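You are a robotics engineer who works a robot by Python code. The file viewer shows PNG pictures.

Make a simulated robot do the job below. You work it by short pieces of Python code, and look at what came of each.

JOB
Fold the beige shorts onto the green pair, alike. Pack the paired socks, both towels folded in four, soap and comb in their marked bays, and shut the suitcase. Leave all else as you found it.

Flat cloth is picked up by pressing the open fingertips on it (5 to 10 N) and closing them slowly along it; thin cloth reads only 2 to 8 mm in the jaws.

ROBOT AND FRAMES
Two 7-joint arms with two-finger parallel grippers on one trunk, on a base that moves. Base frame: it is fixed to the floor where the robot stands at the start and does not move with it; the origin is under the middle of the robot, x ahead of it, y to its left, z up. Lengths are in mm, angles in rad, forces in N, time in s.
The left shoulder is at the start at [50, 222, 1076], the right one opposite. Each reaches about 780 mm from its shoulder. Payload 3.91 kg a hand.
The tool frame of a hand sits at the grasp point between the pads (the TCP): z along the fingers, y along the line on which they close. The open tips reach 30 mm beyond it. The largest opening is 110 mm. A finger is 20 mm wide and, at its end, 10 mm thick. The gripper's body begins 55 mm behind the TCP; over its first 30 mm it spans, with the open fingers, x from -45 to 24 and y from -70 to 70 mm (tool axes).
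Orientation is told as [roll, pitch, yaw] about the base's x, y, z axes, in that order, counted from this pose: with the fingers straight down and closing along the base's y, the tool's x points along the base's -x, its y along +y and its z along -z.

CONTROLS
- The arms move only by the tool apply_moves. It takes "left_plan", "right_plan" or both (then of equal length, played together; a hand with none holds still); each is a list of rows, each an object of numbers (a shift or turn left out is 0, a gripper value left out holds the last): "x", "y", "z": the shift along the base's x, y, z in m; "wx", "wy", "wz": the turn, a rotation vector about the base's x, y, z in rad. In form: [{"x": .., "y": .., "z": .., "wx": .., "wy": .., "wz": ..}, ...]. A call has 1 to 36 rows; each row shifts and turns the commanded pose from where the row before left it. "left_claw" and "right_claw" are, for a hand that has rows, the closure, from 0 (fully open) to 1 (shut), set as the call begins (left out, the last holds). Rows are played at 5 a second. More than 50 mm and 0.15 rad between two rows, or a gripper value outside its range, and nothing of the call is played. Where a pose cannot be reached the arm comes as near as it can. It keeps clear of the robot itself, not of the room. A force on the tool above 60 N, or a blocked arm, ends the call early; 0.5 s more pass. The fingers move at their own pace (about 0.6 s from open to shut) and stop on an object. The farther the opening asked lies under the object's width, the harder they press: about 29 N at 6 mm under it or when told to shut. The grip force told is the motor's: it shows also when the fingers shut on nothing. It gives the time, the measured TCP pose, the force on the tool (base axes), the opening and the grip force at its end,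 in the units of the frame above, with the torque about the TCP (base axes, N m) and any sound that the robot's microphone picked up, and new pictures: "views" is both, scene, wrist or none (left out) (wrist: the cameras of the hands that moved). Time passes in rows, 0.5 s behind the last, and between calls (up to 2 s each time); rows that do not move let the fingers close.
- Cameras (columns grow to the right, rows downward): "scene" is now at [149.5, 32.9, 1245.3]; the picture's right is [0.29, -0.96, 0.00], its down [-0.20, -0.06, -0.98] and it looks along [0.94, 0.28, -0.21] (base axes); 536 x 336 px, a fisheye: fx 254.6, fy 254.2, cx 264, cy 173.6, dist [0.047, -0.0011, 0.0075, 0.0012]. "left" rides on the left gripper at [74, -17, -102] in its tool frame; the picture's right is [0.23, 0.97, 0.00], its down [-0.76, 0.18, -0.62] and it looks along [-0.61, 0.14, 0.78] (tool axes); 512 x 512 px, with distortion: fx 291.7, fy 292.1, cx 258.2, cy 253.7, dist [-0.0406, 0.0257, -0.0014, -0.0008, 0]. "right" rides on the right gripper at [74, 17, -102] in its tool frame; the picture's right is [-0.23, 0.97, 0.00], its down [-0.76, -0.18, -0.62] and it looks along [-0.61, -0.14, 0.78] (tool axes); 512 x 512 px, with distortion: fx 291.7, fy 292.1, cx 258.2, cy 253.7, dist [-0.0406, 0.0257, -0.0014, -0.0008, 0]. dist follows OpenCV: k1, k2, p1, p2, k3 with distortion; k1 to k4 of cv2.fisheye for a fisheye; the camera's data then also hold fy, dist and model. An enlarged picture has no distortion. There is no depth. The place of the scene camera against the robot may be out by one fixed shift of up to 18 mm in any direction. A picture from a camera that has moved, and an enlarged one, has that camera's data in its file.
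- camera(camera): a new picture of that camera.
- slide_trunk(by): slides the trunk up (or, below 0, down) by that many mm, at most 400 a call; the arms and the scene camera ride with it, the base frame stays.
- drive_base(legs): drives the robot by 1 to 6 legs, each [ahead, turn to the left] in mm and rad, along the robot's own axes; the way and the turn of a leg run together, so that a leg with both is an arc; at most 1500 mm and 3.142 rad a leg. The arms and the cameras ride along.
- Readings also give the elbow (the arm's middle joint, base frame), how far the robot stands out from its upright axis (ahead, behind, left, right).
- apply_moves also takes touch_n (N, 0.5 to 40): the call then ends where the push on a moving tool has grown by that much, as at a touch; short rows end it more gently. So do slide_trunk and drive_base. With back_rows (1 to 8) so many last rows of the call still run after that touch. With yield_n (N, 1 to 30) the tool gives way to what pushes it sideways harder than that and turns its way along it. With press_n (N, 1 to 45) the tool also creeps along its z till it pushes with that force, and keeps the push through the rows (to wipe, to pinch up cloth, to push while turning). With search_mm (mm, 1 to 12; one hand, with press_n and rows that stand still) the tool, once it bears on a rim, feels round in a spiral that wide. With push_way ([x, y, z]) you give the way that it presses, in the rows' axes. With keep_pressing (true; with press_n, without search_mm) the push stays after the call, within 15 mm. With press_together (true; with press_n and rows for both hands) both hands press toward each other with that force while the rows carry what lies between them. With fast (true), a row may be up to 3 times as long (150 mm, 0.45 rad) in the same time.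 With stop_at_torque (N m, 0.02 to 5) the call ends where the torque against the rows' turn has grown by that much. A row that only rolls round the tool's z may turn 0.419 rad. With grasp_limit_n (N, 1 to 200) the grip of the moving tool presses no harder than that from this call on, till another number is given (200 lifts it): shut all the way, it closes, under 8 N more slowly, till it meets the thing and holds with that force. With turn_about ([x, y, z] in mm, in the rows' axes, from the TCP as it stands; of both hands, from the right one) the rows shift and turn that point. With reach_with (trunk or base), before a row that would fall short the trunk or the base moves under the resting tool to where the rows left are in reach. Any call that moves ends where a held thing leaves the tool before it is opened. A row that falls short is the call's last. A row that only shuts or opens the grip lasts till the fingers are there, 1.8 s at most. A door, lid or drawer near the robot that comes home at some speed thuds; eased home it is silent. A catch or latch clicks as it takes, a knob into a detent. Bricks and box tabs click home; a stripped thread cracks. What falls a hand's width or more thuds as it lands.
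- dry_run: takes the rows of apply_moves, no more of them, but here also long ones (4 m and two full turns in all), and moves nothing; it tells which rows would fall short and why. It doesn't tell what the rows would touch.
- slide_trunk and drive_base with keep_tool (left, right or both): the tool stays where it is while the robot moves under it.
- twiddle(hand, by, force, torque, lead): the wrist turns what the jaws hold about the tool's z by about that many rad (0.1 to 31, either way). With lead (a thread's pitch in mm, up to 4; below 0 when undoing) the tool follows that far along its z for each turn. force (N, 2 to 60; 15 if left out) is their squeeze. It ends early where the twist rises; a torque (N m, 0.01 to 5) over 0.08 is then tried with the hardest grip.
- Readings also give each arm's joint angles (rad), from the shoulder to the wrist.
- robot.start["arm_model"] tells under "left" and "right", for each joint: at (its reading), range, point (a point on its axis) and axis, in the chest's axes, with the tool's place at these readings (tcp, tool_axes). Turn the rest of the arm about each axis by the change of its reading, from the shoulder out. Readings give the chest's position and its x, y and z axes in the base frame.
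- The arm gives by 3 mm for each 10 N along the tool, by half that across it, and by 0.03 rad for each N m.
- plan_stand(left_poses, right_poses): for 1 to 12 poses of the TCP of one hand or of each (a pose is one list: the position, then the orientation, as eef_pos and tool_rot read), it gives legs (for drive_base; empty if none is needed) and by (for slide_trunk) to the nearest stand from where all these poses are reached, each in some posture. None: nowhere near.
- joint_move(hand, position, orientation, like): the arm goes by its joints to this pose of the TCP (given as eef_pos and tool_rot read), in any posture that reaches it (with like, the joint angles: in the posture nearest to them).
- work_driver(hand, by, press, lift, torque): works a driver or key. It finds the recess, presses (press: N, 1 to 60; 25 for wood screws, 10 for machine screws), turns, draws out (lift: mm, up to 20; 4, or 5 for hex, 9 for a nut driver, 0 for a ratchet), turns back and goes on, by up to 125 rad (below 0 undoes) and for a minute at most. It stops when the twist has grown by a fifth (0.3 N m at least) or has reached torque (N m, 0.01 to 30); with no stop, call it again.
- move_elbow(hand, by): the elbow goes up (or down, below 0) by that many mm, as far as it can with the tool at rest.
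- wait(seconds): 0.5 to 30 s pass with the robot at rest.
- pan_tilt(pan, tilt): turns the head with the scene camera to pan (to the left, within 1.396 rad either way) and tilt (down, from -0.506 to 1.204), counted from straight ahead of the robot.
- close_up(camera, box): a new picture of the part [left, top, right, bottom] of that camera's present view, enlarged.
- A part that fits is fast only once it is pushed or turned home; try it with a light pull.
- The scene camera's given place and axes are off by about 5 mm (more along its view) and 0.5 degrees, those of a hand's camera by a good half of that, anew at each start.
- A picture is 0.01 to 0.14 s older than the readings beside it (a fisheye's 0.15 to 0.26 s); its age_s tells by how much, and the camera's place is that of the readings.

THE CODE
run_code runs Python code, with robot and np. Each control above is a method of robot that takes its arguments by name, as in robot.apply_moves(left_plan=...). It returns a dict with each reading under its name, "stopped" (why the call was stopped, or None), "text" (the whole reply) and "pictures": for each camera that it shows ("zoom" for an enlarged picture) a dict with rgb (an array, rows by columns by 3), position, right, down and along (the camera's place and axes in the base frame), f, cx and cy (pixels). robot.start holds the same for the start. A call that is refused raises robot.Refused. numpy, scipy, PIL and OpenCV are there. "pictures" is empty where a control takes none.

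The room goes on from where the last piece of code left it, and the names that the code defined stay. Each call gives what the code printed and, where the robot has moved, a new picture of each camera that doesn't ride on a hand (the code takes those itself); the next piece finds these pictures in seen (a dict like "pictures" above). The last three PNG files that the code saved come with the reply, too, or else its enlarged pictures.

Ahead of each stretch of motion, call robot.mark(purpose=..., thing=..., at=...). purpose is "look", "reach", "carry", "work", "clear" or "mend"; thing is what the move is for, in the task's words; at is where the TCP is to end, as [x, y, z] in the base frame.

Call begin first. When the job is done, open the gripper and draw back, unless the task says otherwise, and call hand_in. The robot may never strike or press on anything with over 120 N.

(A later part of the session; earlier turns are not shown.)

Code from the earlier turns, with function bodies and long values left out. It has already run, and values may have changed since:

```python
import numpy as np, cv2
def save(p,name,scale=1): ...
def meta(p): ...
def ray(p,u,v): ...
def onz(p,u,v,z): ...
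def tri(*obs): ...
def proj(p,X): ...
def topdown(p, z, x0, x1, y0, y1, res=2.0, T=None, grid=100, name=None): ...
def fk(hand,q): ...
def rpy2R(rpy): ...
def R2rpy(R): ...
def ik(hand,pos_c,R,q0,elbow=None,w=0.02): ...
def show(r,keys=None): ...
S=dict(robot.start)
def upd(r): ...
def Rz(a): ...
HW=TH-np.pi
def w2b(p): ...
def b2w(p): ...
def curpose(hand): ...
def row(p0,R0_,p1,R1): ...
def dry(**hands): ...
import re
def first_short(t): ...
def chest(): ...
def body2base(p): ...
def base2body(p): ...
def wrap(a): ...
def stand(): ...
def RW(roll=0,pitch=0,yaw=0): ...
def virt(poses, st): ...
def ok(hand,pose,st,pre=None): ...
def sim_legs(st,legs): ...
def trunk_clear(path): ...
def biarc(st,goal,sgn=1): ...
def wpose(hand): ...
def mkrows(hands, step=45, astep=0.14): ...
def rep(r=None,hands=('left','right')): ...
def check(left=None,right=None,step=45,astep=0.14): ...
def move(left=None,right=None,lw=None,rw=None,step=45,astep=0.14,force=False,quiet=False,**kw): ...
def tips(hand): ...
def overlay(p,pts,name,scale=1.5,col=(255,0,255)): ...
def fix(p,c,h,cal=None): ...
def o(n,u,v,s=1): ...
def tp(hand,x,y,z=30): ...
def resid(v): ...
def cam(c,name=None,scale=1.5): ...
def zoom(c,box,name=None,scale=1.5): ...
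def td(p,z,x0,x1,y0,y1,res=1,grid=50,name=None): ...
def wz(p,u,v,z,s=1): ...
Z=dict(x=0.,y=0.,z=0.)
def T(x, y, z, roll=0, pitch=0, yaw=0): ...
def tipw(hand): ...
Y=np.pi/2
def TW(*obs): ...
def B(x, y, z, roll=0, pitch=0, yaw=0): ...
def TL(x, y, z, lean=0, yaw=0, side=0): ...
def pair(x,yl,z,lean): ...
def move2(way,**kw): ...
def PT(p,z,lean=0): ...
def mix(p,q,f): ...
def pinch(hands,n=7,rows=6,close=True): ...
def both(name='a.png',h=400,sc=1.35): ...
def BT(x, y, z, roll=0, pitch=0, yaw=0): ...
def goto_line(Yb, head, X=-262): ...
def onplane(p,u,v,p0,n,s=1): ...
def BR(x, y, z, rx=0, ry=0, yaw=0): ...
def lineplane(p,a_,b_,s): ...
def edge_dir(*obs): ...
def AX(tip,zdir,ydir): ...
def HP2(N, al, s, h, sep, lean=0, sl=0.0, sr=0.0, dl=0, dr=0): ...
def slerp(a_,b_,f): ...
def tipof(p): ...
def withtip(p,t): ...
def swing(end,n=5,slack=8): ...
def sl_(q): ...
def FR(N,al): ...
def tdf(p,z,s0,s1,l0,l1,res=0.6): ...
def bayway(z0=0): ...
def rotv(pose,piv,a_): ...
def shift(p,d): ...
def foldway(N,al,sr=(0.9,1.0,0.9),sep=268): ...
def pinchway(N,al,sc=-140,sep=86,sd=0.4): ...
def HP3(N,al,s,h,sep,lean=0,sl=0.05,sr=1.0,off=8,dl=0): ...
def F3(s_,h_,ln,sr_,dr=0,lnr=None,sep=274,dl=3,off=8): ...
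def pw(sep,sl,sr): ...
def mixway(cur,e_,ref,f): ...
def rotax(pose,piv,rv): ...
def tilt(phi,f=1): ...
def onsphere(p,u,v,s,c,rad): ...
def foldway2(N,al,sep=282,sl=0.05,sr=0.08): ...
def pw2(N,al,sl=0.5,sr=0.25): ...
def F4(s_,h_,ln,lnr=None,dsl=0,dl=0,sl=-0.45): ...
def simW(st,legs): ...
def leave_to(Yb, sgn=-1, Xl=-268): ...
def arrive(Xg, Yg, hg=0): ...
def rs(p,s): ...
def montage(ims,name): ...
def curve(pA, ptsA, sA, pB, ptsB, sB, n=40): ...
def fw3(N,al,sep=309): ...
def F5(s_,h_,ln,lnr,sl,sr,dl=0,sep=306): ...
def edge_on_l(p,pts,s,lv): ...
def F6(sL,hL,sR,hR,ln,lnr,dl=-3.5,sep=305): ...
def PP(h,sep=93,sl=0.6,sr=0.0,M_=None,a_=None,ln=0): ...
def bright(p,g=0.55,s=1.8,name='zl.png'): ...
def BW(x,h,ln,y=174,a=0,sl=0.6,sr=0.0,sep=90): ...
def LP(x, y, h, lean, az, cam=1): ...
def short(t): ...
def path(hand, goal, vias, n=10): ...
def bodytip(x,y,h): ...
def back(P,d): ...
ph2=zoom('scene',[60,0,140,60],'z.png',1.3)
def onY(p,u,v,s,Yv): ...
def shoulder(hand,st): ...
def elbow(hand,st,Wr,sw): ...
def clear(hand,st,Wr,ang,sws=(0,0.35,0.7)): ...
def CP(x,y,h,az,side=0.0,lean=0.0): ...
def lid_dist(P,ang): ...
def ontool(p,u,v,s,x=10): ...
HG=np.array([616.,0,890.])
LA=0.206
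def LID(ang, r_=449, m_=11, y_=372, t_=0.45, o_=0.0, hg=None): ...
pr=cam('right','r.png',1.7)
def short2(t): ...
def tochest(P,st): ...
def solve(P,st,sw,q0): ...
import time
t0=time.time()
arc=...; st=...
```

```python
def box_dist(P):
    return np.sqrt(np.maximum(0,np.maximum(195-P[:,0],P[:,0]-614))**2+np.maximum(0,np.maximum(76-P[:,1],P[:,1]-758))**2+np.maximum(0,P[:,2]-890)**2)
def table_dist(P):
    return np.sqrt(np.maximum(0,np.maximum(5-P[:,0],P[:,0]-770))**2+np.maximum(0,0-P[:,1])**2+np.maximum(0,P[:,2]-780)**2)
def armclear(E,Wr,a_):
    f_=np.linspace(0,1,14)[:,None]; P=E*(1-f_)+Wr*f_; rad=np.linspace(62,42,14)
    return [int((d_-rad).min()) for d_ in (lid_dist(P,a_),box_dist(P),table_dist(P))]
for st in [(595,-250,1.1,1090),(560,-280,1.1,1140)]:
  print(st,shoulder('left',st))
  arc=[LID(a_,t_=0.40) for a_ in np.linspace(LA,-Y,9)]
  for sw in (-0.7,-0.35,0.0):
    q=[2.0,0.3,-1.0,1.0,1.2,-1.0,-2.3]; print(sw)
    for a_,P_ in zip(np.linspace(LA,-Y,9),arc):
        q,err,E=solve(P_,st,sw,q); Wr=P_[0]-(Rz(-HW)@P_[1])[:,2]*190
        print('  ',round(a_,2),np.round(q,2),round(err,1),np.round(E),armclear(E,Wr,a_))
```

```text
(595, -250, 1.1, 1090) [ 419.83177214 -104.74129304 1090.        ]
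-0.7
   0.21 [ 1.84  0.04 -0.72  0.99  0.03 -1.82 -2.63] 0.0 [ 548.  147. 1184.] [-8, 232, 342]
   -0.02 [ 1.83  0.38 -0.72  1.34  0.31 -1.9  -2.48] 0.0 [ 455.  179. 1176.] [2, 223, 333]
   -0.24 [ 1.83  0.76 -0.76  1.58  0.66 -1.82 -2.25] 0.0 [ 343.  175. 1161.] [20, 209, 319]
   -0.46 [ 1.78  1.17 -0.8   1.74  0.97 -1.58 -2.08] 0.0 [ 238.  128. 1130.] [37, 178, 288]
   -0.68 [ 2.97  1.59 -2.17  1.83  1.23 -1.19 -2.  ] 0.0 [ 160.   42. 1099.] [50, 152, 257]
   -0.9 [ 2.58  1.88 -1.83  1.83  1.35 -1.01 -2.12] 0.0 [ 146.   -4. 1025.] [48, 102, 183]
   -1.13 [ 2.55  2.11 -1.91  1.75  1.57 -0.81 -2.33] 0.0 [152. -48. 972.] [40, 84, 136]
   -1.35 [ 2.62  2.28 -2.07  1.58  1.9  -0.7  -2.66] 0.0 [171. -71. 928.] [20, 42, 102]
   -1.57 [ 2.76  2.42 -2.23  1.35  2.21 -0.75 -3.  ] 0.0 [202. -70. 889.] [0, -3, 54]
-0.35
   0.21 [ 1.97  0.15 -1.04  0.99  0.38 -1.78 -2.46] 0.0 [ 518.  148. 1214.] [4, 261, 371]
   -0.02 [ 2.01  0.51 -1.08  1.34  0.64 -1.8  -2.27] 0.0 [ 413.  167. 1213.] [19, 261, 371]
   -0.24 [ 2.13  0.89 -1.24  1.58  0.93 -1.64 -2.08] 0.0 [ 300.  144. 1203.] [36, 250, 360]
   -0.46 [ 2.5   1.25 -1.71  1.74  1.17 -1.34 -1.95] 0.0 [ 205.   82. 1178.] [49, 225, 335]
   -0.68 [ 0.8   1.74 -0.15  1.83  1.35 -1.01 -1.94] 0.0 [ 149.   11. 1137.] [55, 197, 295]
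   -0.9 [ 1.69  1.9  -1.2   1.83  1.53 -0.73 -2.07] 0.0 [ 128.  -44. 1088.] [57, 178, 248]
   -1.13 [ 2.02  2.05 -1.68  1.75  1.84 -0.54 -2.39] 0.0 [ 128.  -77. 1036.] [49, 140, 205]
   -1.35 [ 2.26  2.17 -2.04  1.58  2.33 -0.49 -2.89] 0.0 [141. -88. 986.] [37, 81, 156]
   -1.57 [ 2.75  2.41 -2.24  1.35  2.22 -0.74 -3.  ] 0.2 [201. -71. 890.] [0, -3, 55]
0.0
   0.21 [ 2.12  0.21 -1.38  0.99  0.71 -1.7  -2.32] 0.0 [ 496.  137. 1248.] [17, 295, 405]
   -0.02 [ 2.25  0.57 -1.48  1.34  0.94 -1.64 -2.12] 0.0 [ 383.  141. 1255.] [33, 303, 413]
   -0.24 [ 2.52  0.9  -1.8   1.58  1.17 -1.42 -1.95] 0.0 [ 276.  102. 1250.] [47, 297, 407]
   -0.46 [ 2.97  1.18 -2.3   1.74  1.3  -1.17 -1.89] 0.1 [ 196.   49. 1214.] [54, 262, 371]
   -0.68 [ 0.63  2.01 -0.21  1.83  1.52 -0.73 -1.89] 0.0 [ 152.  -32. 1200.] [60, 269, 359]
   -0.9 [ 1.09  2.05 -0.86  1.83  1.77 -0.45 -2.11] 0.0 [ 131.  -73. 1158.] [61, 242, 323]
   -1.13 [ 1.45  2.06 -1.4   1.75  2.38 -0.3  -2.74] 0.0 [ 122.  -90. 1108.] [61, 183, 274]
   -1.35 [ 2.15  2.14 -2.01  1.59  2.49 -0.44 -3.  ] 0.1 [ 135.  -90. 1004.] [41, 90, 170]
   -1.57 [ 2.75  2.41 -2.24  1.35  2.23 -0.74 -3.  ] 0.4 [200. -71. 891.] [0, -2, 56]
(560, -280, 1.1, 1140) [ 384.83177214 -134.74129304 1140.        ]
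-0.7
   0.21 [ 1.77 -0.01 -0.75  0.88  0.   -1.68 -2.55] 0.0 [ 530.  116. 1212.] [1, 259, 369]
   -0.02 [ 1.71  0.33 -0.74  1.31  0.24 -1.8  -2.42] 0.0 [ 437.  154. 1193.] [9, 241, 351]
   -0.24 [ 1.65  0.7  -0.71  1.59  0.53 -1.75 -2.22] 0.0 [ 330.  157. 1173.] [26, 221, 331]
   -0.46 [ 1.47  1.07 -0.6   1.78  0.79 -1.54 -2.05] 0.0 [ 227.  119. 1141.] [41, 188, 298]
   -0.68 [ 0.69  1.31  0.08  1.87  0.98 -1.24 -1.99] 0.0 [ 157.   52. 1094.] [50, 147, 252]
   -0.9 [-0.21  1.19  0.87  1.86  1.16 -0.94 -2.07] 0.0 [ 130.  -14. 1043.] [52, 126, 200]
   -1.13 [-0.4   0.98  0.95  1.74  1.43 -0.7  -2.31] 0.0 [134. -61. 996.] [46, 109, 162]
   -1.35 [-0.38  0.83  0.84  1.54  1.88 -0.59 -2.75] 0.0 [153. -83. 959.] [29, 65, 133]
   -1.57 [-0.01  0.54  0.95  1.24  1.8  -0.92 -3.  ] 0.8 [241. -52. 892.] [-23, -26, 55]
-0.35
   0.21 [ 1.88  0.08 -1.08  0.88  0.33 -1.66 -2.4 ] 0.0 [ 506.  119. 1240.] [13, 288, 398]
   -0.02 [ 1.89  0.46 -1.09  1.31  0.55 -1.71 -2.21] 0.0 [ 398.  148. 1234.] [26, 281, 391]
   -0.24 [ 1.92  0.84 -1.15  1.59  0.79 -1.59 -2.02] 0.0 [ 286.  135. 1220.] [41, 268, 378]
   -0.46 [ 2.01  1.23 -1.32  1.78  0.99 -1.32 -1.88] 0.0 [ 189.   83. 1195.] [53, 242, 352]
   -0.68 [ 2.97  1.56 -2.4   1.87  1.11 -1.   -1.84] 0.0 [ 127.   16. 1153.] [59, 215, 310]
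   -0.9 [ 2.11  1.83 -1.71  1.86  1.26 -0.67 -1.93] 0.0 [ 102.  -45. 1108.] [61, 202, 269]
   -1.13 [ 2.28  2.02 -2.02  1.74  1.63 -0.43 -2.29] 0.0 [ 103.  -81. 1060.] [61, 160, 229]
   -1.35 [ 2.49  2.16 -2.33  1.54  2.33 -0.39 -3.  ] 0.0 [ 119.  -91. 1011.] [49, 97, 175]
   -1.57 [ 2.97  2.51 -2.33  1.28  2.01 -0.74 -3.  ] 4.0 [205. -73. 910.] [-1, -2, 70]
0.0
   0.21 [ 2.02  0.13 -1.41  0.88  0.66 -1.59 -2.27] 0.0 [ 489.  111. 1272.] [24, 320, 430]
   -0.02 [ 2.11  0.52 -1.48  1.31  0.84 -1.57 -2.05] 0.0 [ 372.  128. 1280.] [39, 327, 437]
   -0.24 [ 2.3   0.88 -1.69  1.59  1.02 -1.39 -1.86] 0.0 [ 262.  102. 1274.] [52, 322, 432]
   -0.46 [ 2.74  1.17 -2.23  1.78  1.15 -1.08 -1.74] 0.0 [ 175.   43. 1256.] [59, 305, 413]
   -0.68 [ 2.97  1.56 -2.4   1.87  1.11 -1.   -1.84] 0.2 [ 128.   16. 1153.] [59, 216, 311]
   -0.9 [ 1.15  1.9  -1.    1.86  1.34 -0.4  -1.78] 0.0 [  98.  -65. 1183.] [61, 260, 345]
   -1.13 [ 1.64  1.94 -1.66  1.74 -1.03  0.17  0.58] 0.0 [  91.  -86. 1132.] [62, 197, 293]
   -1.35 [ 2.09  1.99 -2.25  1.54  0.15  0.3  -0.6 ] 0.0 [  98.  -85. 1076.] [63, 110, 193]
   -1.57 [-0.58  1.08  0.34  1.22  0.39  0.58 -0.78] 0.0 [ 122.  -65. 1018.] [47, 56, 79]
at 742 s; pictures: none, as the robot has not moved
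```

```python
def flip(P): return (P[0],P[1]@np.diag([-1.,-1,1]))
for nm,t_,fl,q00,sts in [('outward q6>0',0.52,False,[2.0,0.2,-1.3,1.0,-2.4,1.6,0.9],[(575,-255,1.1,1160)]*9),('inward q6<0',0.68,True,[2.0,0.2,-1.3,1.0,0.7,-1.7,0.8],[(575,-255,1.1,1230)]*5+[(575,-255,1.1,1080)]*4)]:
  print(nm,shoulder('left',sts[0]))
  arc=[LID(a_,t_=t_,y_=378) for a_ in np.linspace(LA,-Y,9)]
  if fl: arc=[flip(P_) for P_ in arc]
  for sw in (-0.7,-0.3,0.1):
    q=q00; print(sw)
    for a_,P_,st in zip(np.linspace(LA,-Y,9),arc,sts):
        q,err,E=solve(P_,st,sw,q); Wr=P_[0]-(Rz(-HW)@P_[1])[:,2]*190
        print('  ',round(a_,2),np.round(q,2),round(err,1),np.round(E),armclear(E,Wr,a_))
```

```text
outward q6>0 [ 399.83177214 -109.74129304 1160.        ]
-0.7
   0.21 [ 1.81  0.09 -0.94  0.99 -2.86  1.83  0.7 ] 0.0 [ 519.  151. 1242.] [18, 290, 400]
   -0.02 [ 1.7   0.38 -0.73  1.39 -2.79  1.93  0.75] 0.0 [ 439.  182. 1210.] [20, 257, 367]
   -0.24 [ 1.64  0.76 -0.7   1.65 -2.46  1.83  0.94] 0.0 [ 326.  178. 1192.] [40, 239, 349]
   -0.46 [ 1.43  1.15 -0.56  1.82 -2.18  1.58  1.07] 0.0 [ 221.  129. 1159.] [58, 206, 316]
   -0.68 [ 0.35  1.35  0.42  1.88 -1.97  1.26  1.06] 0.0 [ 157.   56. 1111.] [66, 163, 269]
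   -0.9 [-0.38  1.16  1.04  1.83 -1.76  0.99  0.89] 0.0 [ 137.   -9. 1060.] [66, 136, 217]
   -1.13 [-0.47  0.96  1.03  1.68 -1.47  0.82  0.58] 0.0 [ 146.  -50. 1015.] [48, 115, 178]
   -1.35 [-0.4   0.83  0.89  1.42 -1.08  0.79  0.19] 0.0 [167. -62. 980.] [25, 70, 146]
   -1.57 [-0.24  0.76  0.7   1.04 -0.73  0.92 -0.18] 0.0 [193. -44. 956.] [4, 14, 79]
-0.3
   0.21 [ 1.89  0.14 -1.12  0.99 -2.67  1.79  0.79] 0.0 [ 505.  150. 1261.] [27, 309, 419]
   -0.02 [ 1.92  0.53 -1.14  1.39 -2.42  1.79  0.98] 0.0 [ 392.  172. 1259.] [43, 306, 416]
   -0.24 [ 2.    0.92 -1.25  1.65 -2.16  1.61  1.15] 0.0 [ 277.  148. 1247.] [61, 295, 405]
   -0.46 [ 2.28  1.31 -1.61  1.82 -1.96  1.3   1.23] 0.0 [ 182.   84. 1222.] [73, 270, 379]
   -0.68 [ 1.22  1.69 -0.7   1.88 -1.79  0.95  1.17] 0.0 [ 128.   11. 1182.] [79, 244, 340]
   -0.9 [ 1.91  1.9  -1.55  1.83 -1.55  0.67  0.93] 0.0 [ 110.  -44. 1135.] [80, 222, 295]
   -1.13 [ 2.17  2.05 -1.95  1.68 -1.09  0.53  0.45] 0.0 [ 113.  -71. 1086.] [71, 175, 252]
   -1.35 [ 2.42  2.15 -2.3   1.42 -0.56  0.59 -0.09] 0.0 [ 130.  -72. 1039.] [54, 111, 197]
   -1.57 [ 2.8   2.29 -2.57  1.05 -0.46  0.85 -0.3 ] 0.1 [173. -47. 977.] [19, 32, 79]
0.1
   0.21 [ 2.07  0.19 -1.5   0.99 -2.29  1.68  0.94] 0.0 [ 485.  138. 1303.] [43, 350, 460]
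   -0.02 [ 2.21  0.58 -1.6   1.39 -2.09  1.59  1.15] 0.0 [ 365.  143. 1314.] [60, 362, 472]
   -0.24 [ 2.48  0.92 -1.91  1.65 -1.91  1.35  1.28] 0.0 [ 255.  104. 1310.] [74, 358, 468]
   -0.46 [ 2.97  1.19 -2.47  1.82 -1.8   1.06  1.31] 0.1 [ 174.   46. 1277.] [80, 326, 434]
   -0.68 [ 0.6   1.98 -0.35  1.88 -1.6   0.62  1.23] 0.0 [ 132.  -27. 1263.] [81, 329, 421]
   -0.9 [ 1.07  1.99 -1.02  1.83 -1.19  0.35  0.8 ] 0.0 [ 111.  -63. 1220.] [82, 286, 382]
   -1.13 [ 1.5   1.98 -1.62  1.68 -0.31  0.33 -0.11] 0.0 [ 104.  -72. 1167.] [82, 209, 311]
   -1.35 [ 2.    1.98 -2.24  1.42  0.15  0.54 -0.58] 0.0 [ 110.  -62. 1105.] [74, 126, 198]
   -1.57 [-0.53  1.11  0.24  1.04  0.3   0.83 -0.68] 0.0 [ 138.  -32. 1039.] [53, 66, 79]
inward q6<0 [ 399.83177214 -109.74129304 1230.        ]
-0.7
   0.21 [ 1.64  0.06 -0.78  1.04  0.17 -1.92  0.68] 0.0 [ 530.  157. 1264.] [30, 312, 422]
   -0.02 [ 1.58  0.42 -0.73  1.45  0.45 -1.98  0.83] 0.0 [ 427.  187. 1246.] [42, 294, 404]
   -0.24 [ 1.48  0.81 -0.65  1.72  0.77 -1.85  0.99] 0.0 [ 312.  175. 1226.] [62, 274, 384]
   -0.46 [ 1.11  1.17 -0.34  1.86  1.04 -1.56  1.04] 0.0 [ 211.  119. 1193.] [80, 240, 350]
   -0.68 [ 0.1   1.25  0.58  1.87  1.26 -1.25  0.92] 0.0 [ 156.   42. 1148.] [87, 201, 306]
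   -0.9 [-0.36  1.42  1.14  1.58  1.65 -1.19  0.81] 0.0 [ 134.   24. 1052.] [80, 118, 210]
   -1.13 [-0.5   1.19  1.17  1.52  1.86 -1.05  0.59] 0.0 [130. -15. 994.] [65, 90, 152]
   -1.35 [-0.42  1.01  1.    1.36  2.1  -1.01  0.32] 0.0 [145. -35. 945.] [39, 54, 106]
   -1.57 [-0.28  0.89  0.8   1.09  2.36 -1.07  0.03] 0.0 [170. -31. 907.] [16, 14, 66]
-0.3
   0.21 [ 1.8   0.17 -1.15  1.04  0.58 -1.85  0.88] 0.0 [ 500.  161. 1305.] [52, 352, 462]
   -0.02 [ 1.82  0.58 -1.15  1.45  0.82 -1.82  1.06] 0.0 [ 381.  179. 1301.] [70, 349, 459]
   -0.24 [ 1.87  0.99 -1.22  1.72  1.06 -1.6   1.18] 0.0 [ 264.  149. 1288.] [88, 336, 446]
   -0.46 [ 1.98  1.39 -1.43  1.86  1.26 -1.26  1.17] 0.0 [ 172.   80. 1262.] [100, 310, 419]
   -0.68 [ 1.93  1.71 -1.52  1.87  1.46 -0.93  1.  ] 0.0 [ 125.    6. 1223.] [104, 285, 380]
   -0.9 [ 1.19  1.8  -0.72  1.58  1.97 -0.92  0.73] 0.0 [ 118.  -18. 1115.] [92, 193, 273]
   -1.13 [ 1.86  1.9  -1.53  1.52  2.25 -0.81  0.43] 0.0 [ 109.  -45. 1058.] [78, 156, 220]
   -1.35 [ 2.27  2.   -2.05  1.36  2.55 -0.82  0.1 ] 0.0 [ 117.  -53. 1003.] [62, 102, 166]
   -1.57 [ 2.63  2.1  -2.49  1.09  2.81 -0.96 -0.18] 0.0 [140. -39. 951.] [38, 44, 79]
0.1
   0.21 [ 1.99  0.22 -1.54  1.04  0.95 -1.71  1.03] 0.0 [ 482.  150. 1351.] [71, 398, 508]
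   -0.02 [ 2.13  0.63 -1.63  1.45  1.14 -1.59  1.21] 0.0 [ 356.  154. 1363.] [89, 410, 520]
   -0.24 [ 2.41  0.99 -1.95  1.72  1.31 -1.32  1.29] 0.0 [ 245.  110. 1359.] [102, 406, 516]
   -0.46 [ 2.95  1.28 -2.57  1.86  1.41 -1.02  1.23] 0.1 [ 164.   49. 1322.] [106, 371, 479]
   -0.68 [ 0.71  1.91 -0.57  1.87  1.7  -0.6   0.99] 0.0 [ 126.  -20. 1308.] [106, 369, 465]
   -0.9 [ 0.71  2.03 -0.54  1.58  2.42 -0.68  0.5 ] 0.0 [ 128.  -47. 1185.] [99, 262, 346]
   -1.13 [ 1.11  1.97 -1.12  1.52  2.8  -0.64  0.09] 0.0 [ 110.  -58. 1131.] [92, 207, 293]
   -1.35 [ 1.93  1.94 -1.93  1.36  2.86 -0.76 -0.09] 0.0 [ 109.  -54. 1041.] [72, 125, 200]
   -1.57 [ 2.6   2.08 -2.51  1.09  2.86 -0.95 -0.2 ] 0.1 [138. -38. 957.] [40, 47, 79]
at 742 s; pictures: none, as the robot has not moved
```

```python
def LID2(ang,roll,r_=449,m_=11,y_=386,t_=0.68,short_=8,hg=None):
    # jaws on the handle's bar; 'roll' is the hand's own angle about the bar (= ang for a rigid hold); camera toward the hinge
    hg=HG if hg is None else hg
    e=np.array([np.sin(ang),0,np.cos(ang)]); n=np.array([np.cos(ang),0,-np.sin(ang)]); ey=np.array([0,1.,0]); w=np.array([np.sin(roll),0,np.cos(roll)])
    z=np.cos(t_)*ey-np.sin(t_)*w; x=-(np.cos(t_)*w+np.sin(t_)*ey)
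    Rw=np.stack([x,np.cross(z,x),z],1)
    return (hg+r_*e+m_*n+y_*ey-short_*z,Rz(HW)@Rw)
def rollof(a_,r0=0.06,r1=-1.05): return r0+(r1-r0)*(a_-LA)/(-Y-LA)
angs=np.linspace(LA,-Y,9); arc=[LID2(a_,rollof(a_)) for a_ in angs]
for st in [(565,-250,1.1,1200)]:
  for sw in (-0.7,-0.3,0.1):
    q=[2.0,0.2,-1.3,1.0,0.7,-1.7,0.8]; print(sw)
    for a_,P_ in zip(angs,arc):
        q,err,E=solve(P_,st,sw,q); Wr=P_[0]-(Rz(-HW)@P_[1])[:,2]*190
        print('  ',round(a_,2),int(np.linalg.norm(Wr-shoulder('left',st))),np.round(q,2),round(err,1),np.round(E),armclear(E,Wr,a_))
arc=[LID2(a_,rollof(a_)) for a_ in np.linspace(LA,-Y-0.03,16)]
for st in [(565,-250,1.1,1200),(545,-250,1.1,1200),(585,-250,1.1,1200),(565,-270,1.1,1200),(565,-250,1.2,1200),(565,-250,1.0,1200),(565,-250,1.1,1170),(565,-250,1.1,1230)]:
    print(st,short2(dry(left=virt([back(arc[0],100)]+arc+[back(arc[-1],60)],st))))
```

```text
-0.7
   0.21 538 [ 1.73  0.04 -0.76  0.96  0.25 -1.87  0.77] 0.0 [ 523.  155. 1262.] [41, 309, 419]
   -0.02 480 [ 1.68  0.38 -0.74  1.36  0.49 -1.96  0.85] 0.0 [ 427.  188. 1244.] [46, 292, 402]
   -0.24 432 [ 1.61  0.75 -0.7   1.62  0.78 -1.89  0.95] 0.0 [ 320.  184. 1225.] [61, 272, 382]
   -0.46 398 [ 1.41  1.11 -0.56  1.78  1.02 -1.69  0.98] 0.0 [ 220.  141. 1194.] [76, 241, 351]
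   -0.68 386 [ 2.97  1.62 -2.39  1.84  1.35 -1.21  0.96] 0.1 [ 131.   43. 1197.] [99, 253, 355]
   -0.9 395 [ 2.87  1.96 -2.22  1.8   1.35 -1.2   0.69] 0.0 [ 132.   10. 1103.] [77, 169, 260]
   -1.13 426 [ 2.73  2.14 -2.17  1.65  1.53 -1.04  0.4 ] 0.0 [ 137.  -30. 1061.] [55, 147, 220]
   -1.35 472 [ 2.77  2.27 -2.27  1.41  1.75 -0.97  0.06] 0.0 [ 154.  -44. 1028.] [39, 112, 190]
   -1.57 528 [ 2.92  2.33 -2.45  1.04  2.01 -0.99 -0.33] 0.0 [ 177.  -28. 1005.] [40, 62, 140]
-0.3
   0.21 538 [ 1.88  0.15 -1.13  0.96  0.65 -1.79  0.94] 0.0 [ 493.  157. 1298.] [61, 345, 455]
   -0.02 480 [ 1.9   0.53 -1.15  1.36  0.87 -1.8   1.06] 0.0 [ 383.  179. 1293.] [73, 341, 451]
   -0.24 432 [ 1.96  0.91 -1.24  1.62  1.09 -1.66  1.13] 0.0 [ 272.  157. 1281.] [87, 329, 439]
   -0.46 398 [ 2.14  1.28 -1.5   1.78  1.27 -1.4   1.11] 0.0 [ 180.  100. 1257.] [98, 305, 415]
   -0.68 386 [ 1.    1.64 -0.5   1.84  1.41 -1.12  0.98] 0.0 [ 125.   31. 1221.] [104, 278, 378]
   -0.9 395 [ 1.95  1.84 -1.6   1.8   1.57 -0.89  0.73] 0.0 [ 104.  -23. 1177.] [104, 254, 335]
   -1.13 426 [ 2.2   2.   -1.97  1.65  1.82 -0.75  0.36] 0.0 [ 104.  -51. 1131.] [93, 216, 292]
   -1.35 472 [ 2.44  2.1  -2.31  1.41  2.14 -0.72 -0.07] 0.0 [ 118.  -54. 1087.] [78, 159, 246]
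   -1.57 528 [ 2.82  2.25 -2.57  1.04  2.24 -0.9  -0.4 ] 0.1 [ 159.  -32. 1026.] [59, 80, 140]
0.1
   0.21 538 [ 2.05  0.19 -1.52  0.96  1.03 -1.65  1.07] 0.0 [ 475.  145. 1339.] [78, 386, 496]
   -0.02 480 [ 2.18  0.58 -1.62  1.36  1.19 -1.58  1.19] 0.0 [ 357.  152. 1349.] [92, 396, 506]
   -0.24 432 [ 2.43  0.91 -1.9   1.62  1.35 -1.38  1.23] 0.0 [ 251.  116. 1345.] [103, 393, 503]
   -0.46 398 [ 2.94  1.14 -2.52  1.78  1.5  -1.09  1.17] 0.0 [ 172.   54. 1329.] [110, 378, 486]
   -0.68 386 [ 0.48  1.94 -0.23  1.84  1.64 -0.79  1.  ] 0.0 [ 127.   -5. 1301.] [109, 362, 458]
   -0.9 395 [ 1.    1.95 -0.94  1.8   1.87 -0.57  0.65] 0.0 [ 105.  -41. 1261.] [108, 326, 420]
   -1.13 426 [ 1.45  1.94 -1.56  1.65  2.28 -0.48  0.12] 0.0 [  96.  -53. 1211.] [107, 257, 360]
   -1.35 472 [ 1.98  1.93 -2.2   1.41  2.71 -0.55 -0.4 ] 0.0 [ 101.  -46. 1153.] [105, 175, 253]
   -1.57 528 [ 2.82  2.25 -2.57  1.04  2.24 -0.89 -0.4 ] 0.2 [ 158.  -32. 1026.] [59, 80, 140]
(565, -250, 1.1, 1200) OK
(545, -250, 1.1, 1200) OK
(585, -250, 1.1, 1200) OK
(565, -270, 1.1, 1200)  row 17 (row 17: joint 1, 3 at its end (1 is at the shoulder); short by 19.0 mm and 0.017 rad; another posture of the arm reaches the last pose; with reach_with th
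(565, -250, 1.2, 1200)  row 16, 17, 18 (row 16: joint 3, 5 at its end (1 is at the shoulder); short by 47.0 mm and 0.07 rad; another posture of the arm reaches the last pose; with reach_
(565, -250, 1.0, 1200) OK
(565, -250, 1.1, 1170) OK
(565, -250, 1.1, 1230)  row 17 (row 17: joint 1, 3 at its end (1 is at the shoulder); short by 10.0 mm and 0.017 rad; another posture of the arm reaches the last pose; with reach_with th
at 742 s; pictures: scene
```

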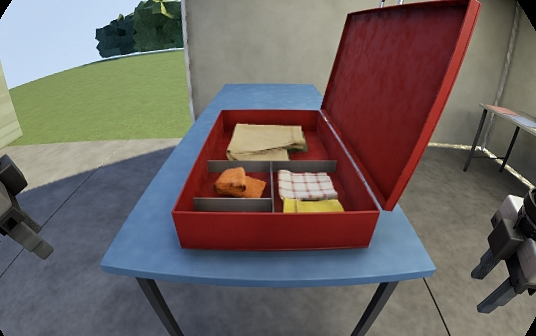

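```python
st=stand(); Xg,Yg,hg=550,-255,1.03
d=np.array([Xg-st[0],Yg-st[1]]); c=np.arctan2(d[1],d[0]); t2=2*wrap(hg-c); L_=np.hypot(*d)*(t2/2)/np.sin(t2/2)
legs=[[0,float(wrap(hg-t2-st[2]))],[float(L_),float(t2)]]; print(legs,simW(st,legs))
G0=LID2(LA,0.06,t_=0.72,short_=10)
robot.mark(purpose='reach',thing='suitcase lid handle',at=w2b(G0[0]).tolist())
r=upd(robot.slide_trunk(by=135))
r=upd(robot.drive_base(legs=legs)); rep(r)
upd(robot.pan_tilt(pan=0.55,tilt=0.28))
p=cam('scene','s.png',2)
```

```text
[[0, -0.8746076565347565], [254.2027867204185, 0.3106076565347564]] (array([ 550.002, -254.998,    1.03 ]), 782)
left W [ 467.4  181.3 1152.8] rpy [ 0.17 -0.25  0.4 ] F [-2.6  0.7 -1.1] w 39.7 g 0.2 elb [ 193.  130. 1182.] q [ 1.22  1.32 -0.57  2.33  1.72 -1.94  0.36]
right W [ 960.2 -163.7 1093.9] rpy [-0.1  -0.03  2.23] F [-1.1  0.7 -3.8] w 44.3 g 0.0 elb [1044. -444. 1212.] q [ 1.99  1.5  -1.6   2.42  1.8  -1.74 -0.26]
stand [ 556.351 -249.531    1.023 1194.8  ]
at 750 s; pictures: scene, s.png
```

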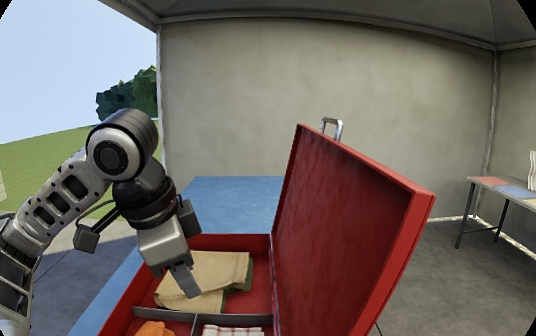

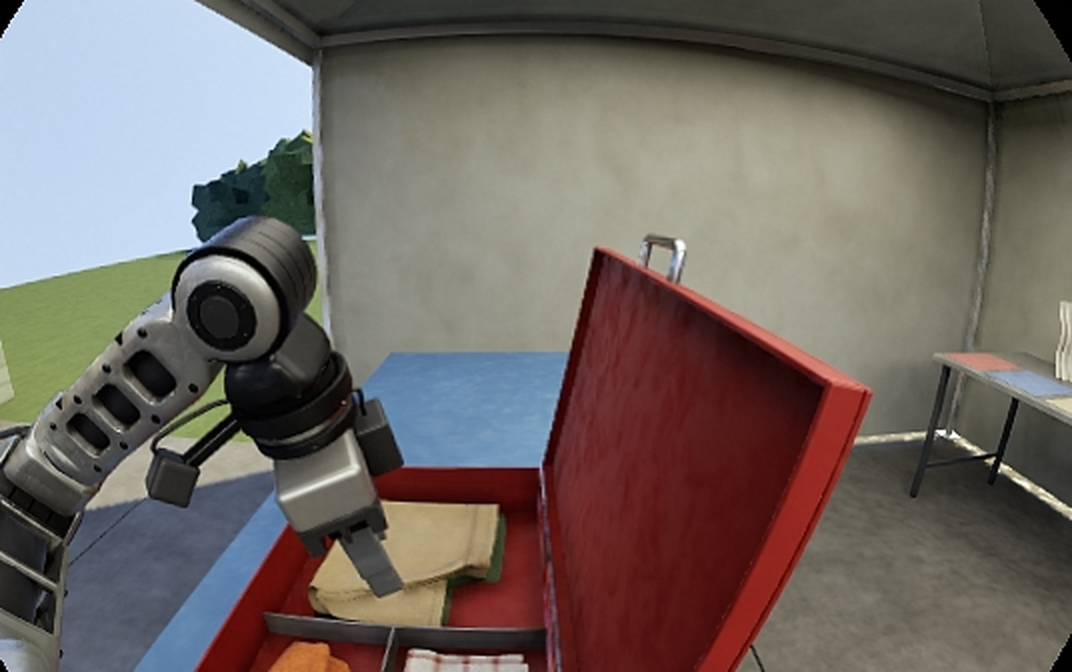

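```python
ph4=zoom('scene',[310,108,355,153],'z.png',1.4)
pl=cam('left','l.png',1.7)
print('lid corner',onY(p,835,388,2,78),onY(p,872,393,2,78),'far',onY(p,595,247,2,758),'hinge far',wz(p,542,467,890,2))
```

```text
lid corner [ 705.6   78.  1301.6] [ 725.9   78.  1298.6] far [ 694.9  758.  1302.6] hinge far [607.9 760.  890. ]
at 750 s; pictures: z.png, l.png
```

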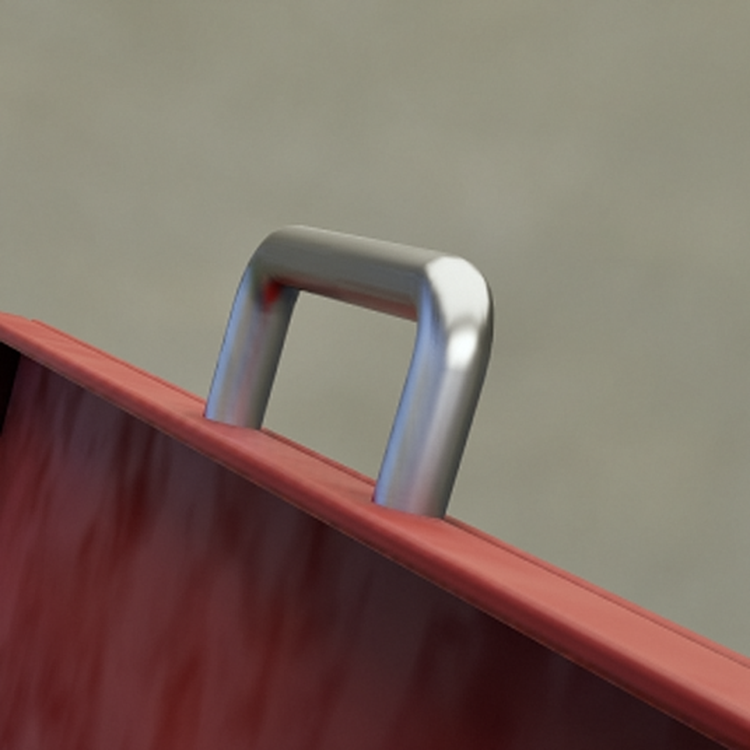

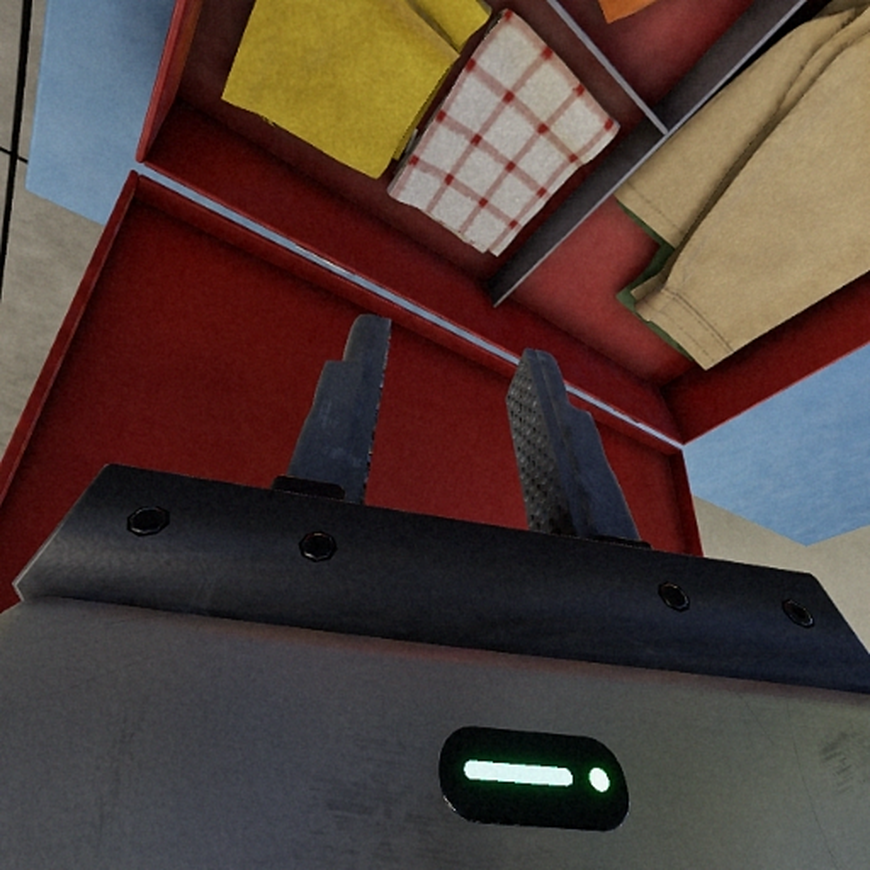

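```python
print('box back outer edge',[wz(pl,*uv,889.5,1.7).tolist() for uv in [(140,161),(400,297),(684,445)]])
print('lid edge',[wz(pl,*uv,893,1.7).tolist() for uv in [(133,170),(400,305),(684,449)]],'hinge',[wz(pl,*uv,891,1.7).tolist() for uv in [(297,247),(355,278),(597,403),(628,419)]])
print('near corner',onY(ph4,456,291,1.4,358),'near foot',onY(ph4,409,510,1.4,358),'far corner',onY(ph4,280,256,1.4,478),'far foot',onY(ph4,233,422,1.4,478))
print(TW((ph4,456,291,1.4),(ph2,511,342,1.3)),TW((ph4,280,256,1.4),(ph2,238,321,1.3)))
print('bar dia',np.linalg.norm(onY(ph4,373,498,1.4,358)-onY(ph4,445,514,1.4,358)))
```

```text
box back outer edge [[612.2, 82.2, 889.5], [611.3, 281.1, 889.5], [605.9, 745.4, 889.5]]
lid edge [[618.2, 80.3, 893.0], [616.1, 284.1, 893.0], [609.3, 748.7, 893.0]] hinge [[613.7, 189.2, 891.0], [614.3, 239.3, 891.0], [611.5, 555.1, 891.0], [610.7, 616.8, 891.0]]
near corner [ 719.6  358.  1336.1] near foot [ 714.8  358.  1301. ] far corner [ 720.7  478.  1334.5] far foot [ 713.3  478.  1301.4]
(array([ 717.9,  351.7, 1335. ]), [1.5, 1.5]) (array([ 718.8,  469.4, 1334.1]), [0.9, 0.9])
bar dia 12.180722474467666
at 750 s; pictures: none, as the robot has not moved
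```

```python
HG=np.array([613.,0,891.])
def LP3(a_,roll=None,**k): return LID2(a_,rollof(a_) if roll is None else roll,r_=456.4,m_=13.4,y_=388,t_=0.72,short_=10,**k)
G0=LP3(LA); print(G0[0], G0[0]+(Rz(-HW)@G0[1])[:,2]*10)
pre=back(G0,80)
L_=path('left',pre,[(540,255,520),(630,305,600)],n=13)
for P_ in L_:
    Rw=Rz(-HW)@P_[1]; pts=np.array([P_[0]+Rw@v for v in ([0,0,30],[0,35,30],[0,-35,30],[82,-17,-110],[0,0,-190],[0,55,-60],[0,-55,-60])]); print(np.round(P_[0]),np.round(lid_dist(pts,LA)))
print(check(L_,None,48,0.145)); print(short2(dry(left=virt(L_[1::2]+[LP3(a_) for a_ in np.linspace(LA,-Y-0.03,16)],stand()))))
```

```text
[ 719.86692499  380.48194271 1341.59136524] [ 719.47153152  388.         1335.00938388]
[ 476.  190. 1182.] [185. 203. 166. 289. 263. 245. 188.]
[ 484.  200. 1211.] [182. 203. 161. 281. 262. 247. 181.]
[ 494.  209. 1240.] [179. 202. 155. 271. 263. 247. 174.]
[ 505.  218. 1269.] [173. 199. 148. 258. 264. 244. 165.]
[ 519.  228. 1296.] [166. 194. 139. 243. 265. 240. 153.]
[ 535.  239. 1323.] [157. 186. 127. 225. 265. 234. 143.]
[ 554.  250. 1349.] [144. 175. 113. 207. 265. 228. 137.]
[ 576.  261. 1372.] [130. 161.  98. 189. 265. 221. 136.]
[ 601.  273. 1390.] [117. 148.  88. 170. 261. 212. 137.]
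[ 629.  285. 1401.] [105. 132.  81. 151. 254. 199. 138.]
[ 659.  297. 1404.] [ 91. 114.  78. 130. 242. 180. 139.]
[ 690.  309. 1401.] [ 79.  93.  79. 114. 230. 159. 142.]
[ 723.  320. 1394.] [ 76.  77.  83. 109. 220. 139. 145.]
every row is in reach
OK
at 750 s; pictures: scene
```

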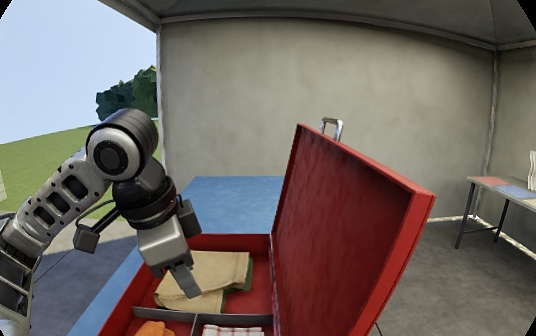

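```python
robot.mark(purpose='reach',thing='suitcase lid handle',at=w2b(G0[0]).tolist())
r=move(L_,lw=44,step=48,astep=0.145)
P_=wpose('left'); Wr=P_[0]-(Rz(-HW)@P_[1])[:,2]*190; print(armclear(b2w(S['left_elbow']),Wr,LA))
pl=cam('left','l.png',1.7); p=cam('scene','s.png',2)
```

```text
> left joints allow a turn about the tool's z of: [4.014, -1.92]
left W [ 722.4  319.9 1394.4] rpy [ 0.09 -0.85  1.51] F [ 2.7 -0.7 -1.1] w 43.7 g 0.2 elb [ 478.  109. 1399.] q [ 2.35  0.17 -1.78  0.94  1.39 -1.72  1.11]
stand [ 556.057 -249.472    1.023 1195.   ]
[132, 447, 557]
at 753 s; pictures: scene, l.png, s.png
```

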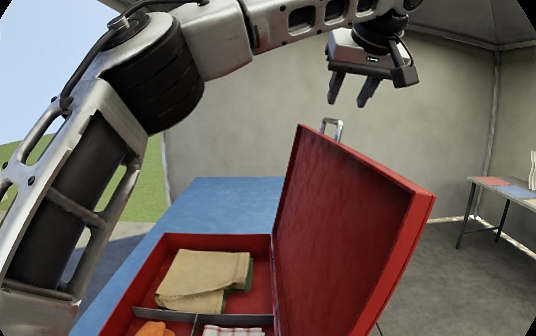

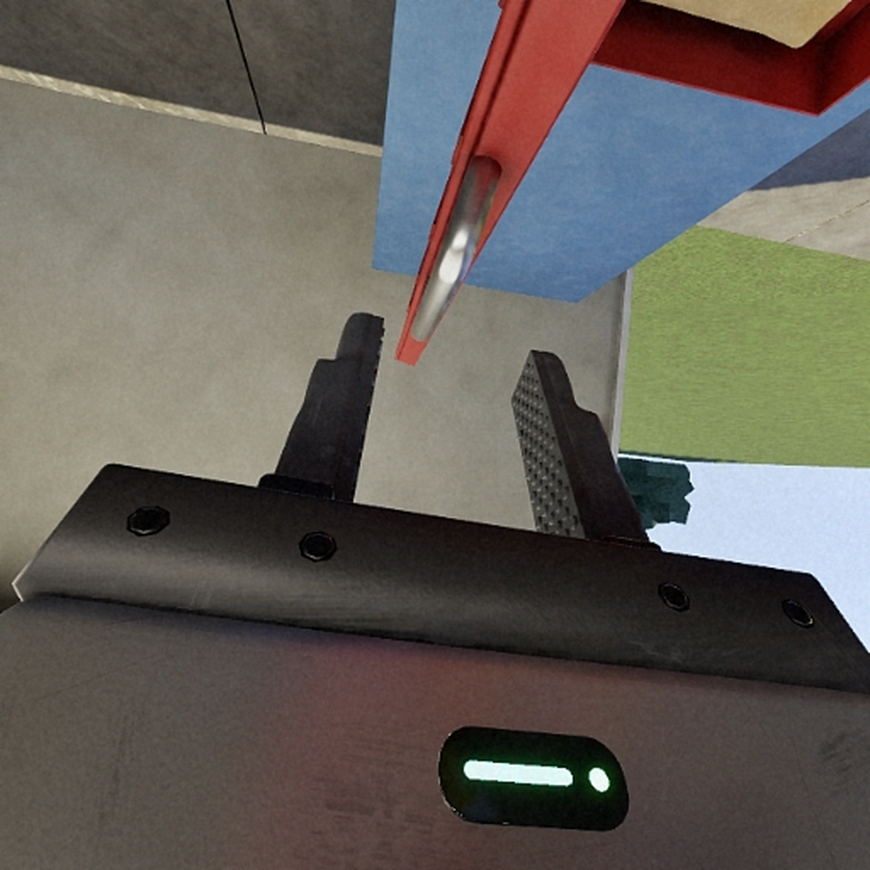

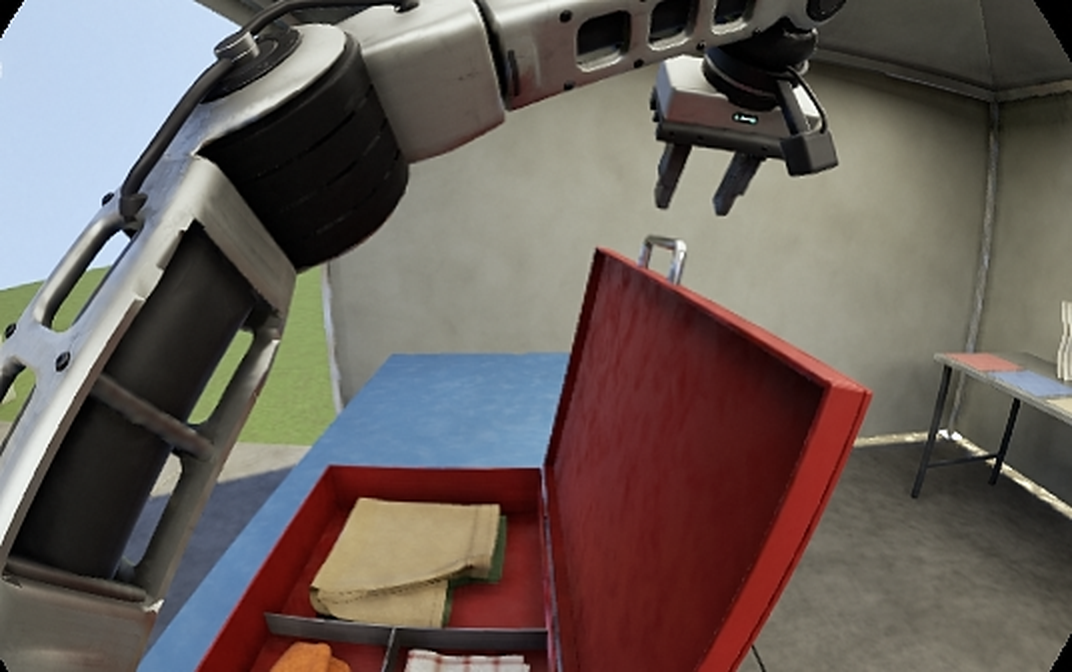

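```python
print('near foot',TW((pl,486,170,1.7),(ph4,409,510,1.4)),onY(pl,486,170,1.7,355))
print('near corner',TW((pl,455,262,1.7),(ph4,456,291,1.4)),onY(pl,455,262,1.7,358))
print('far corner',TW((pl,424,330,1.7),(ph4,280,256,1.4)),onY(pl,424,330,1.7,473))
print('lid far inner corner',onY(pl,414,366,1.7,757),'inner edge',[wz(pl,*uv,1302,1.7).tolist() for uv in [(622,10),(530,170),(450,305)]])
print('tips from scene',onY(p,662,207,2,342),onY(p,722,213,2,342),tipw('left'))
```

```text
near foot (array([ 715.5,  362.9, 1301. ]), [1.0, 1.0]) [ 716.4  355.  1306.7]
near corner (array([ 721.9,  365.2, 1335.5]), [0.0, 0.0]) [ 722.9  358.  1338.4]
far corner (array([ 719.5,  472.1, 1334.4]), [0.5, 0.5]) [ 719.7  473.  1333.7]
lid far inner corner [ 699.4  757.  1304.8] inner edge [[701.5, 294.6, 1302.0], [700.6, 357.5, 1302.0], [699.7, 521.7, 1302.0]]
tips from scene [ 696.   342.  1371.1] [ 751.9  342.  1368.4] [721.1 342.5 595.7]
at 753 s; pictures: none, as the robot has not moved
```

```python
def LP3(a_,roll=None,**k): return LID2(a_,rollof(a_) if roll is None else roll,r_=456.7,m_=15.0,y_=391,t_=0.72,short_=9,**k)
G0=LP3(LA); print(G0[0]+(Rz(-HW)@G0[1])[:,2]*9)
r=move([back(G0,40),back(G0,12),G0],step=[21,14,12])
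assert not r['stopped']
r=upd(robot.apply_moves(left_plan=[Z]*5,left_claw=1.0,grasp_limit_n=18)); rep(r,('left',))
pl=cam('left','l.png',1.5); zh=zoom('scene',[295,80,375,160],'z.png',1.4)
```

```text
[ 721.09906644  391.         1334.97576717]
  > left joints allow a turn about the tool's z of: [4.014, -1.92]
left W [ 721.4  383.9 1341.7] rpy [ 0.09 -0.84  1.5 ] F [ 2.4 -1.3  0.1] w 43.7 g 0.1 elb [ 478.  135. 1370.] q [ 2.23  0.22 -1.85  0.89  1.35 -1.56  1.07]
stand [ 556.567 -249.473    1.023 1194.4  ]
  > left joints allow a turn about the tool's z of: [4.014, -1.92]
left W [ 721.5  383.7 1341. ] rpy [ 0.09 -0.84  1.51] F [2.2 0.2 0.3] w 11.8 g 16.9 elb [ 480.  134. 1370.] q [ 2.23  0.21 -1.85  0.89  1.35 -1.57  1.08]
stand [ 556.685 -249.395    1.023 1194.4  ]
at 758 s; pictures: scene, l.png, z.png
```

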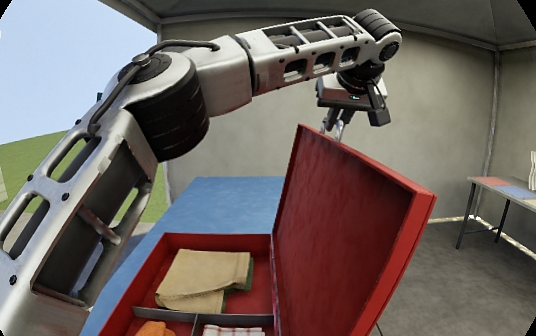

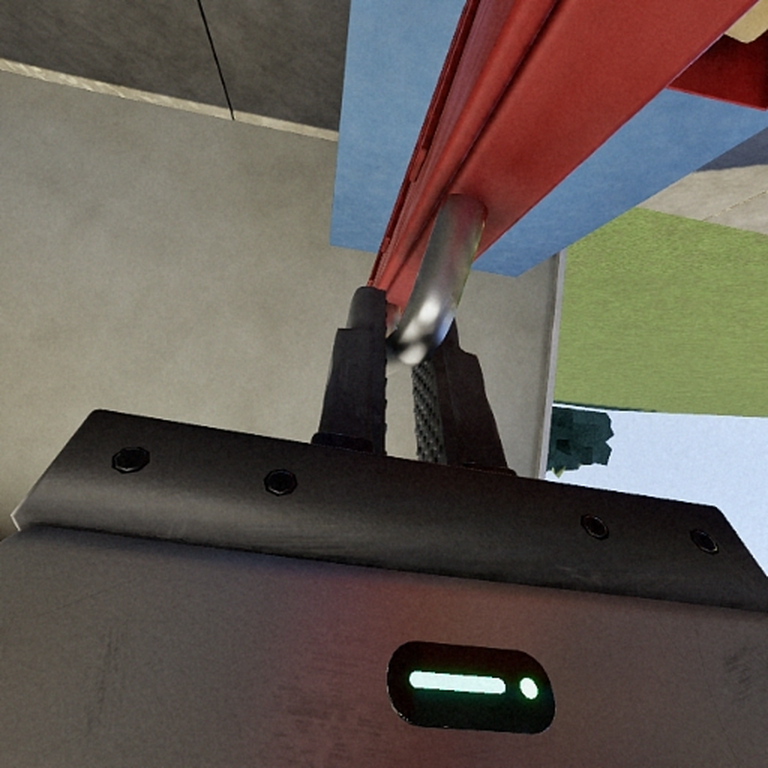

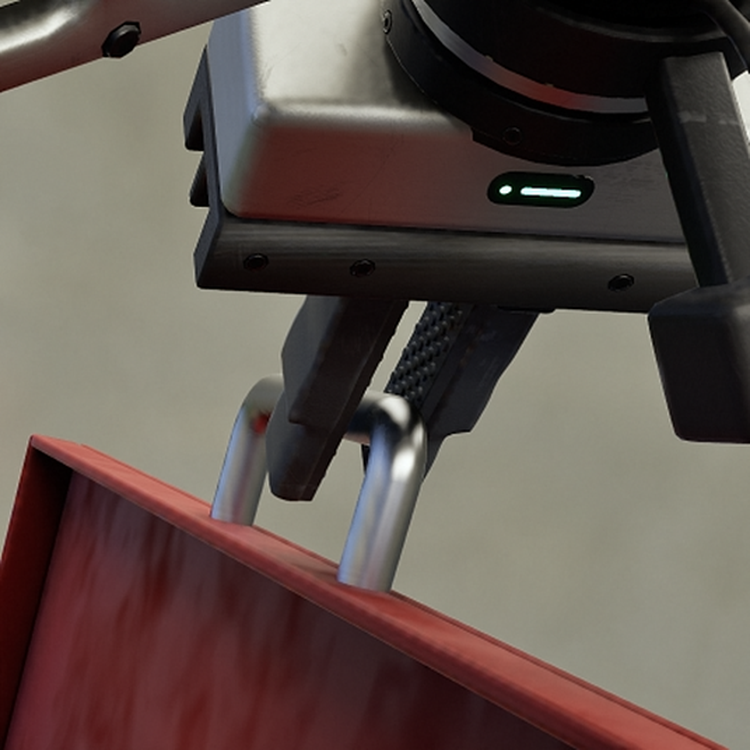

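```python
def lidrep(a_):
    P_=wpose('left'); Rw=Rz(-HW)@P_[1]; Wr=P_[0]-Rw[:,2]*190; b_=P_[0]+Rw[:,2]*9-HG
    F=Rz(-HW)@np.array(S['left_ft_force']); e=np.array([np.sin(a_),0,np.cos(a_)]); n=np.array([np.cos(a_),0,-np.sin(a_)])
    print('bar',np.round(b_+HG,1),'radius',round(np.hypot(b_[0],b_[2]),1),'F radial/normal/Y',np.round([F@e,F@n,F[1]],1),'torque',np.round(Rz(-HW)@np.array(S['left_wrist_torque']),2),'clear',armclear(b2w(S['left_elbow']),Wr,a_))
robot.mark(purpose='work',thing='suitcase lid',at=w2b(LP3(-Y)[0]).tolist())
A1=[0.196,0.175,0.14]+list(np.linspace(0.09,-0.6,14))+[-0.63,-0.645]
r=move([LP3(a_) for a_ in A1],step=48,yield_n=10)
lidrep(A1[-1])
pl=cam('left','l.png',1.3); p=cam('scene','s.png',2)
```

```text
> left joints allow a turn about the tool's z of: [3.84, -1.92]
left W [ 347.5  379.4 1270.1] rpy [-0.66 -0.73  2.06] F [ 1.  -6.4 -1.7] w 11.8 g 16.5 elb [ 143.   71. 1200.] q [ 2.32  1.61 -1.63  1.82  1.38 -1.36  0.95]
stand [ 556.409 -250.257    1.023 1194.4  ]
bar [ 350.1  386.2 1264.8] radius 457.0 F radial/normal/Y [-2.  -0.2 -6.4] torque [0.01 0.29 0.49] clear [106, 252, 358]
at 762 s; pictures: scene, l.png, s.png
```

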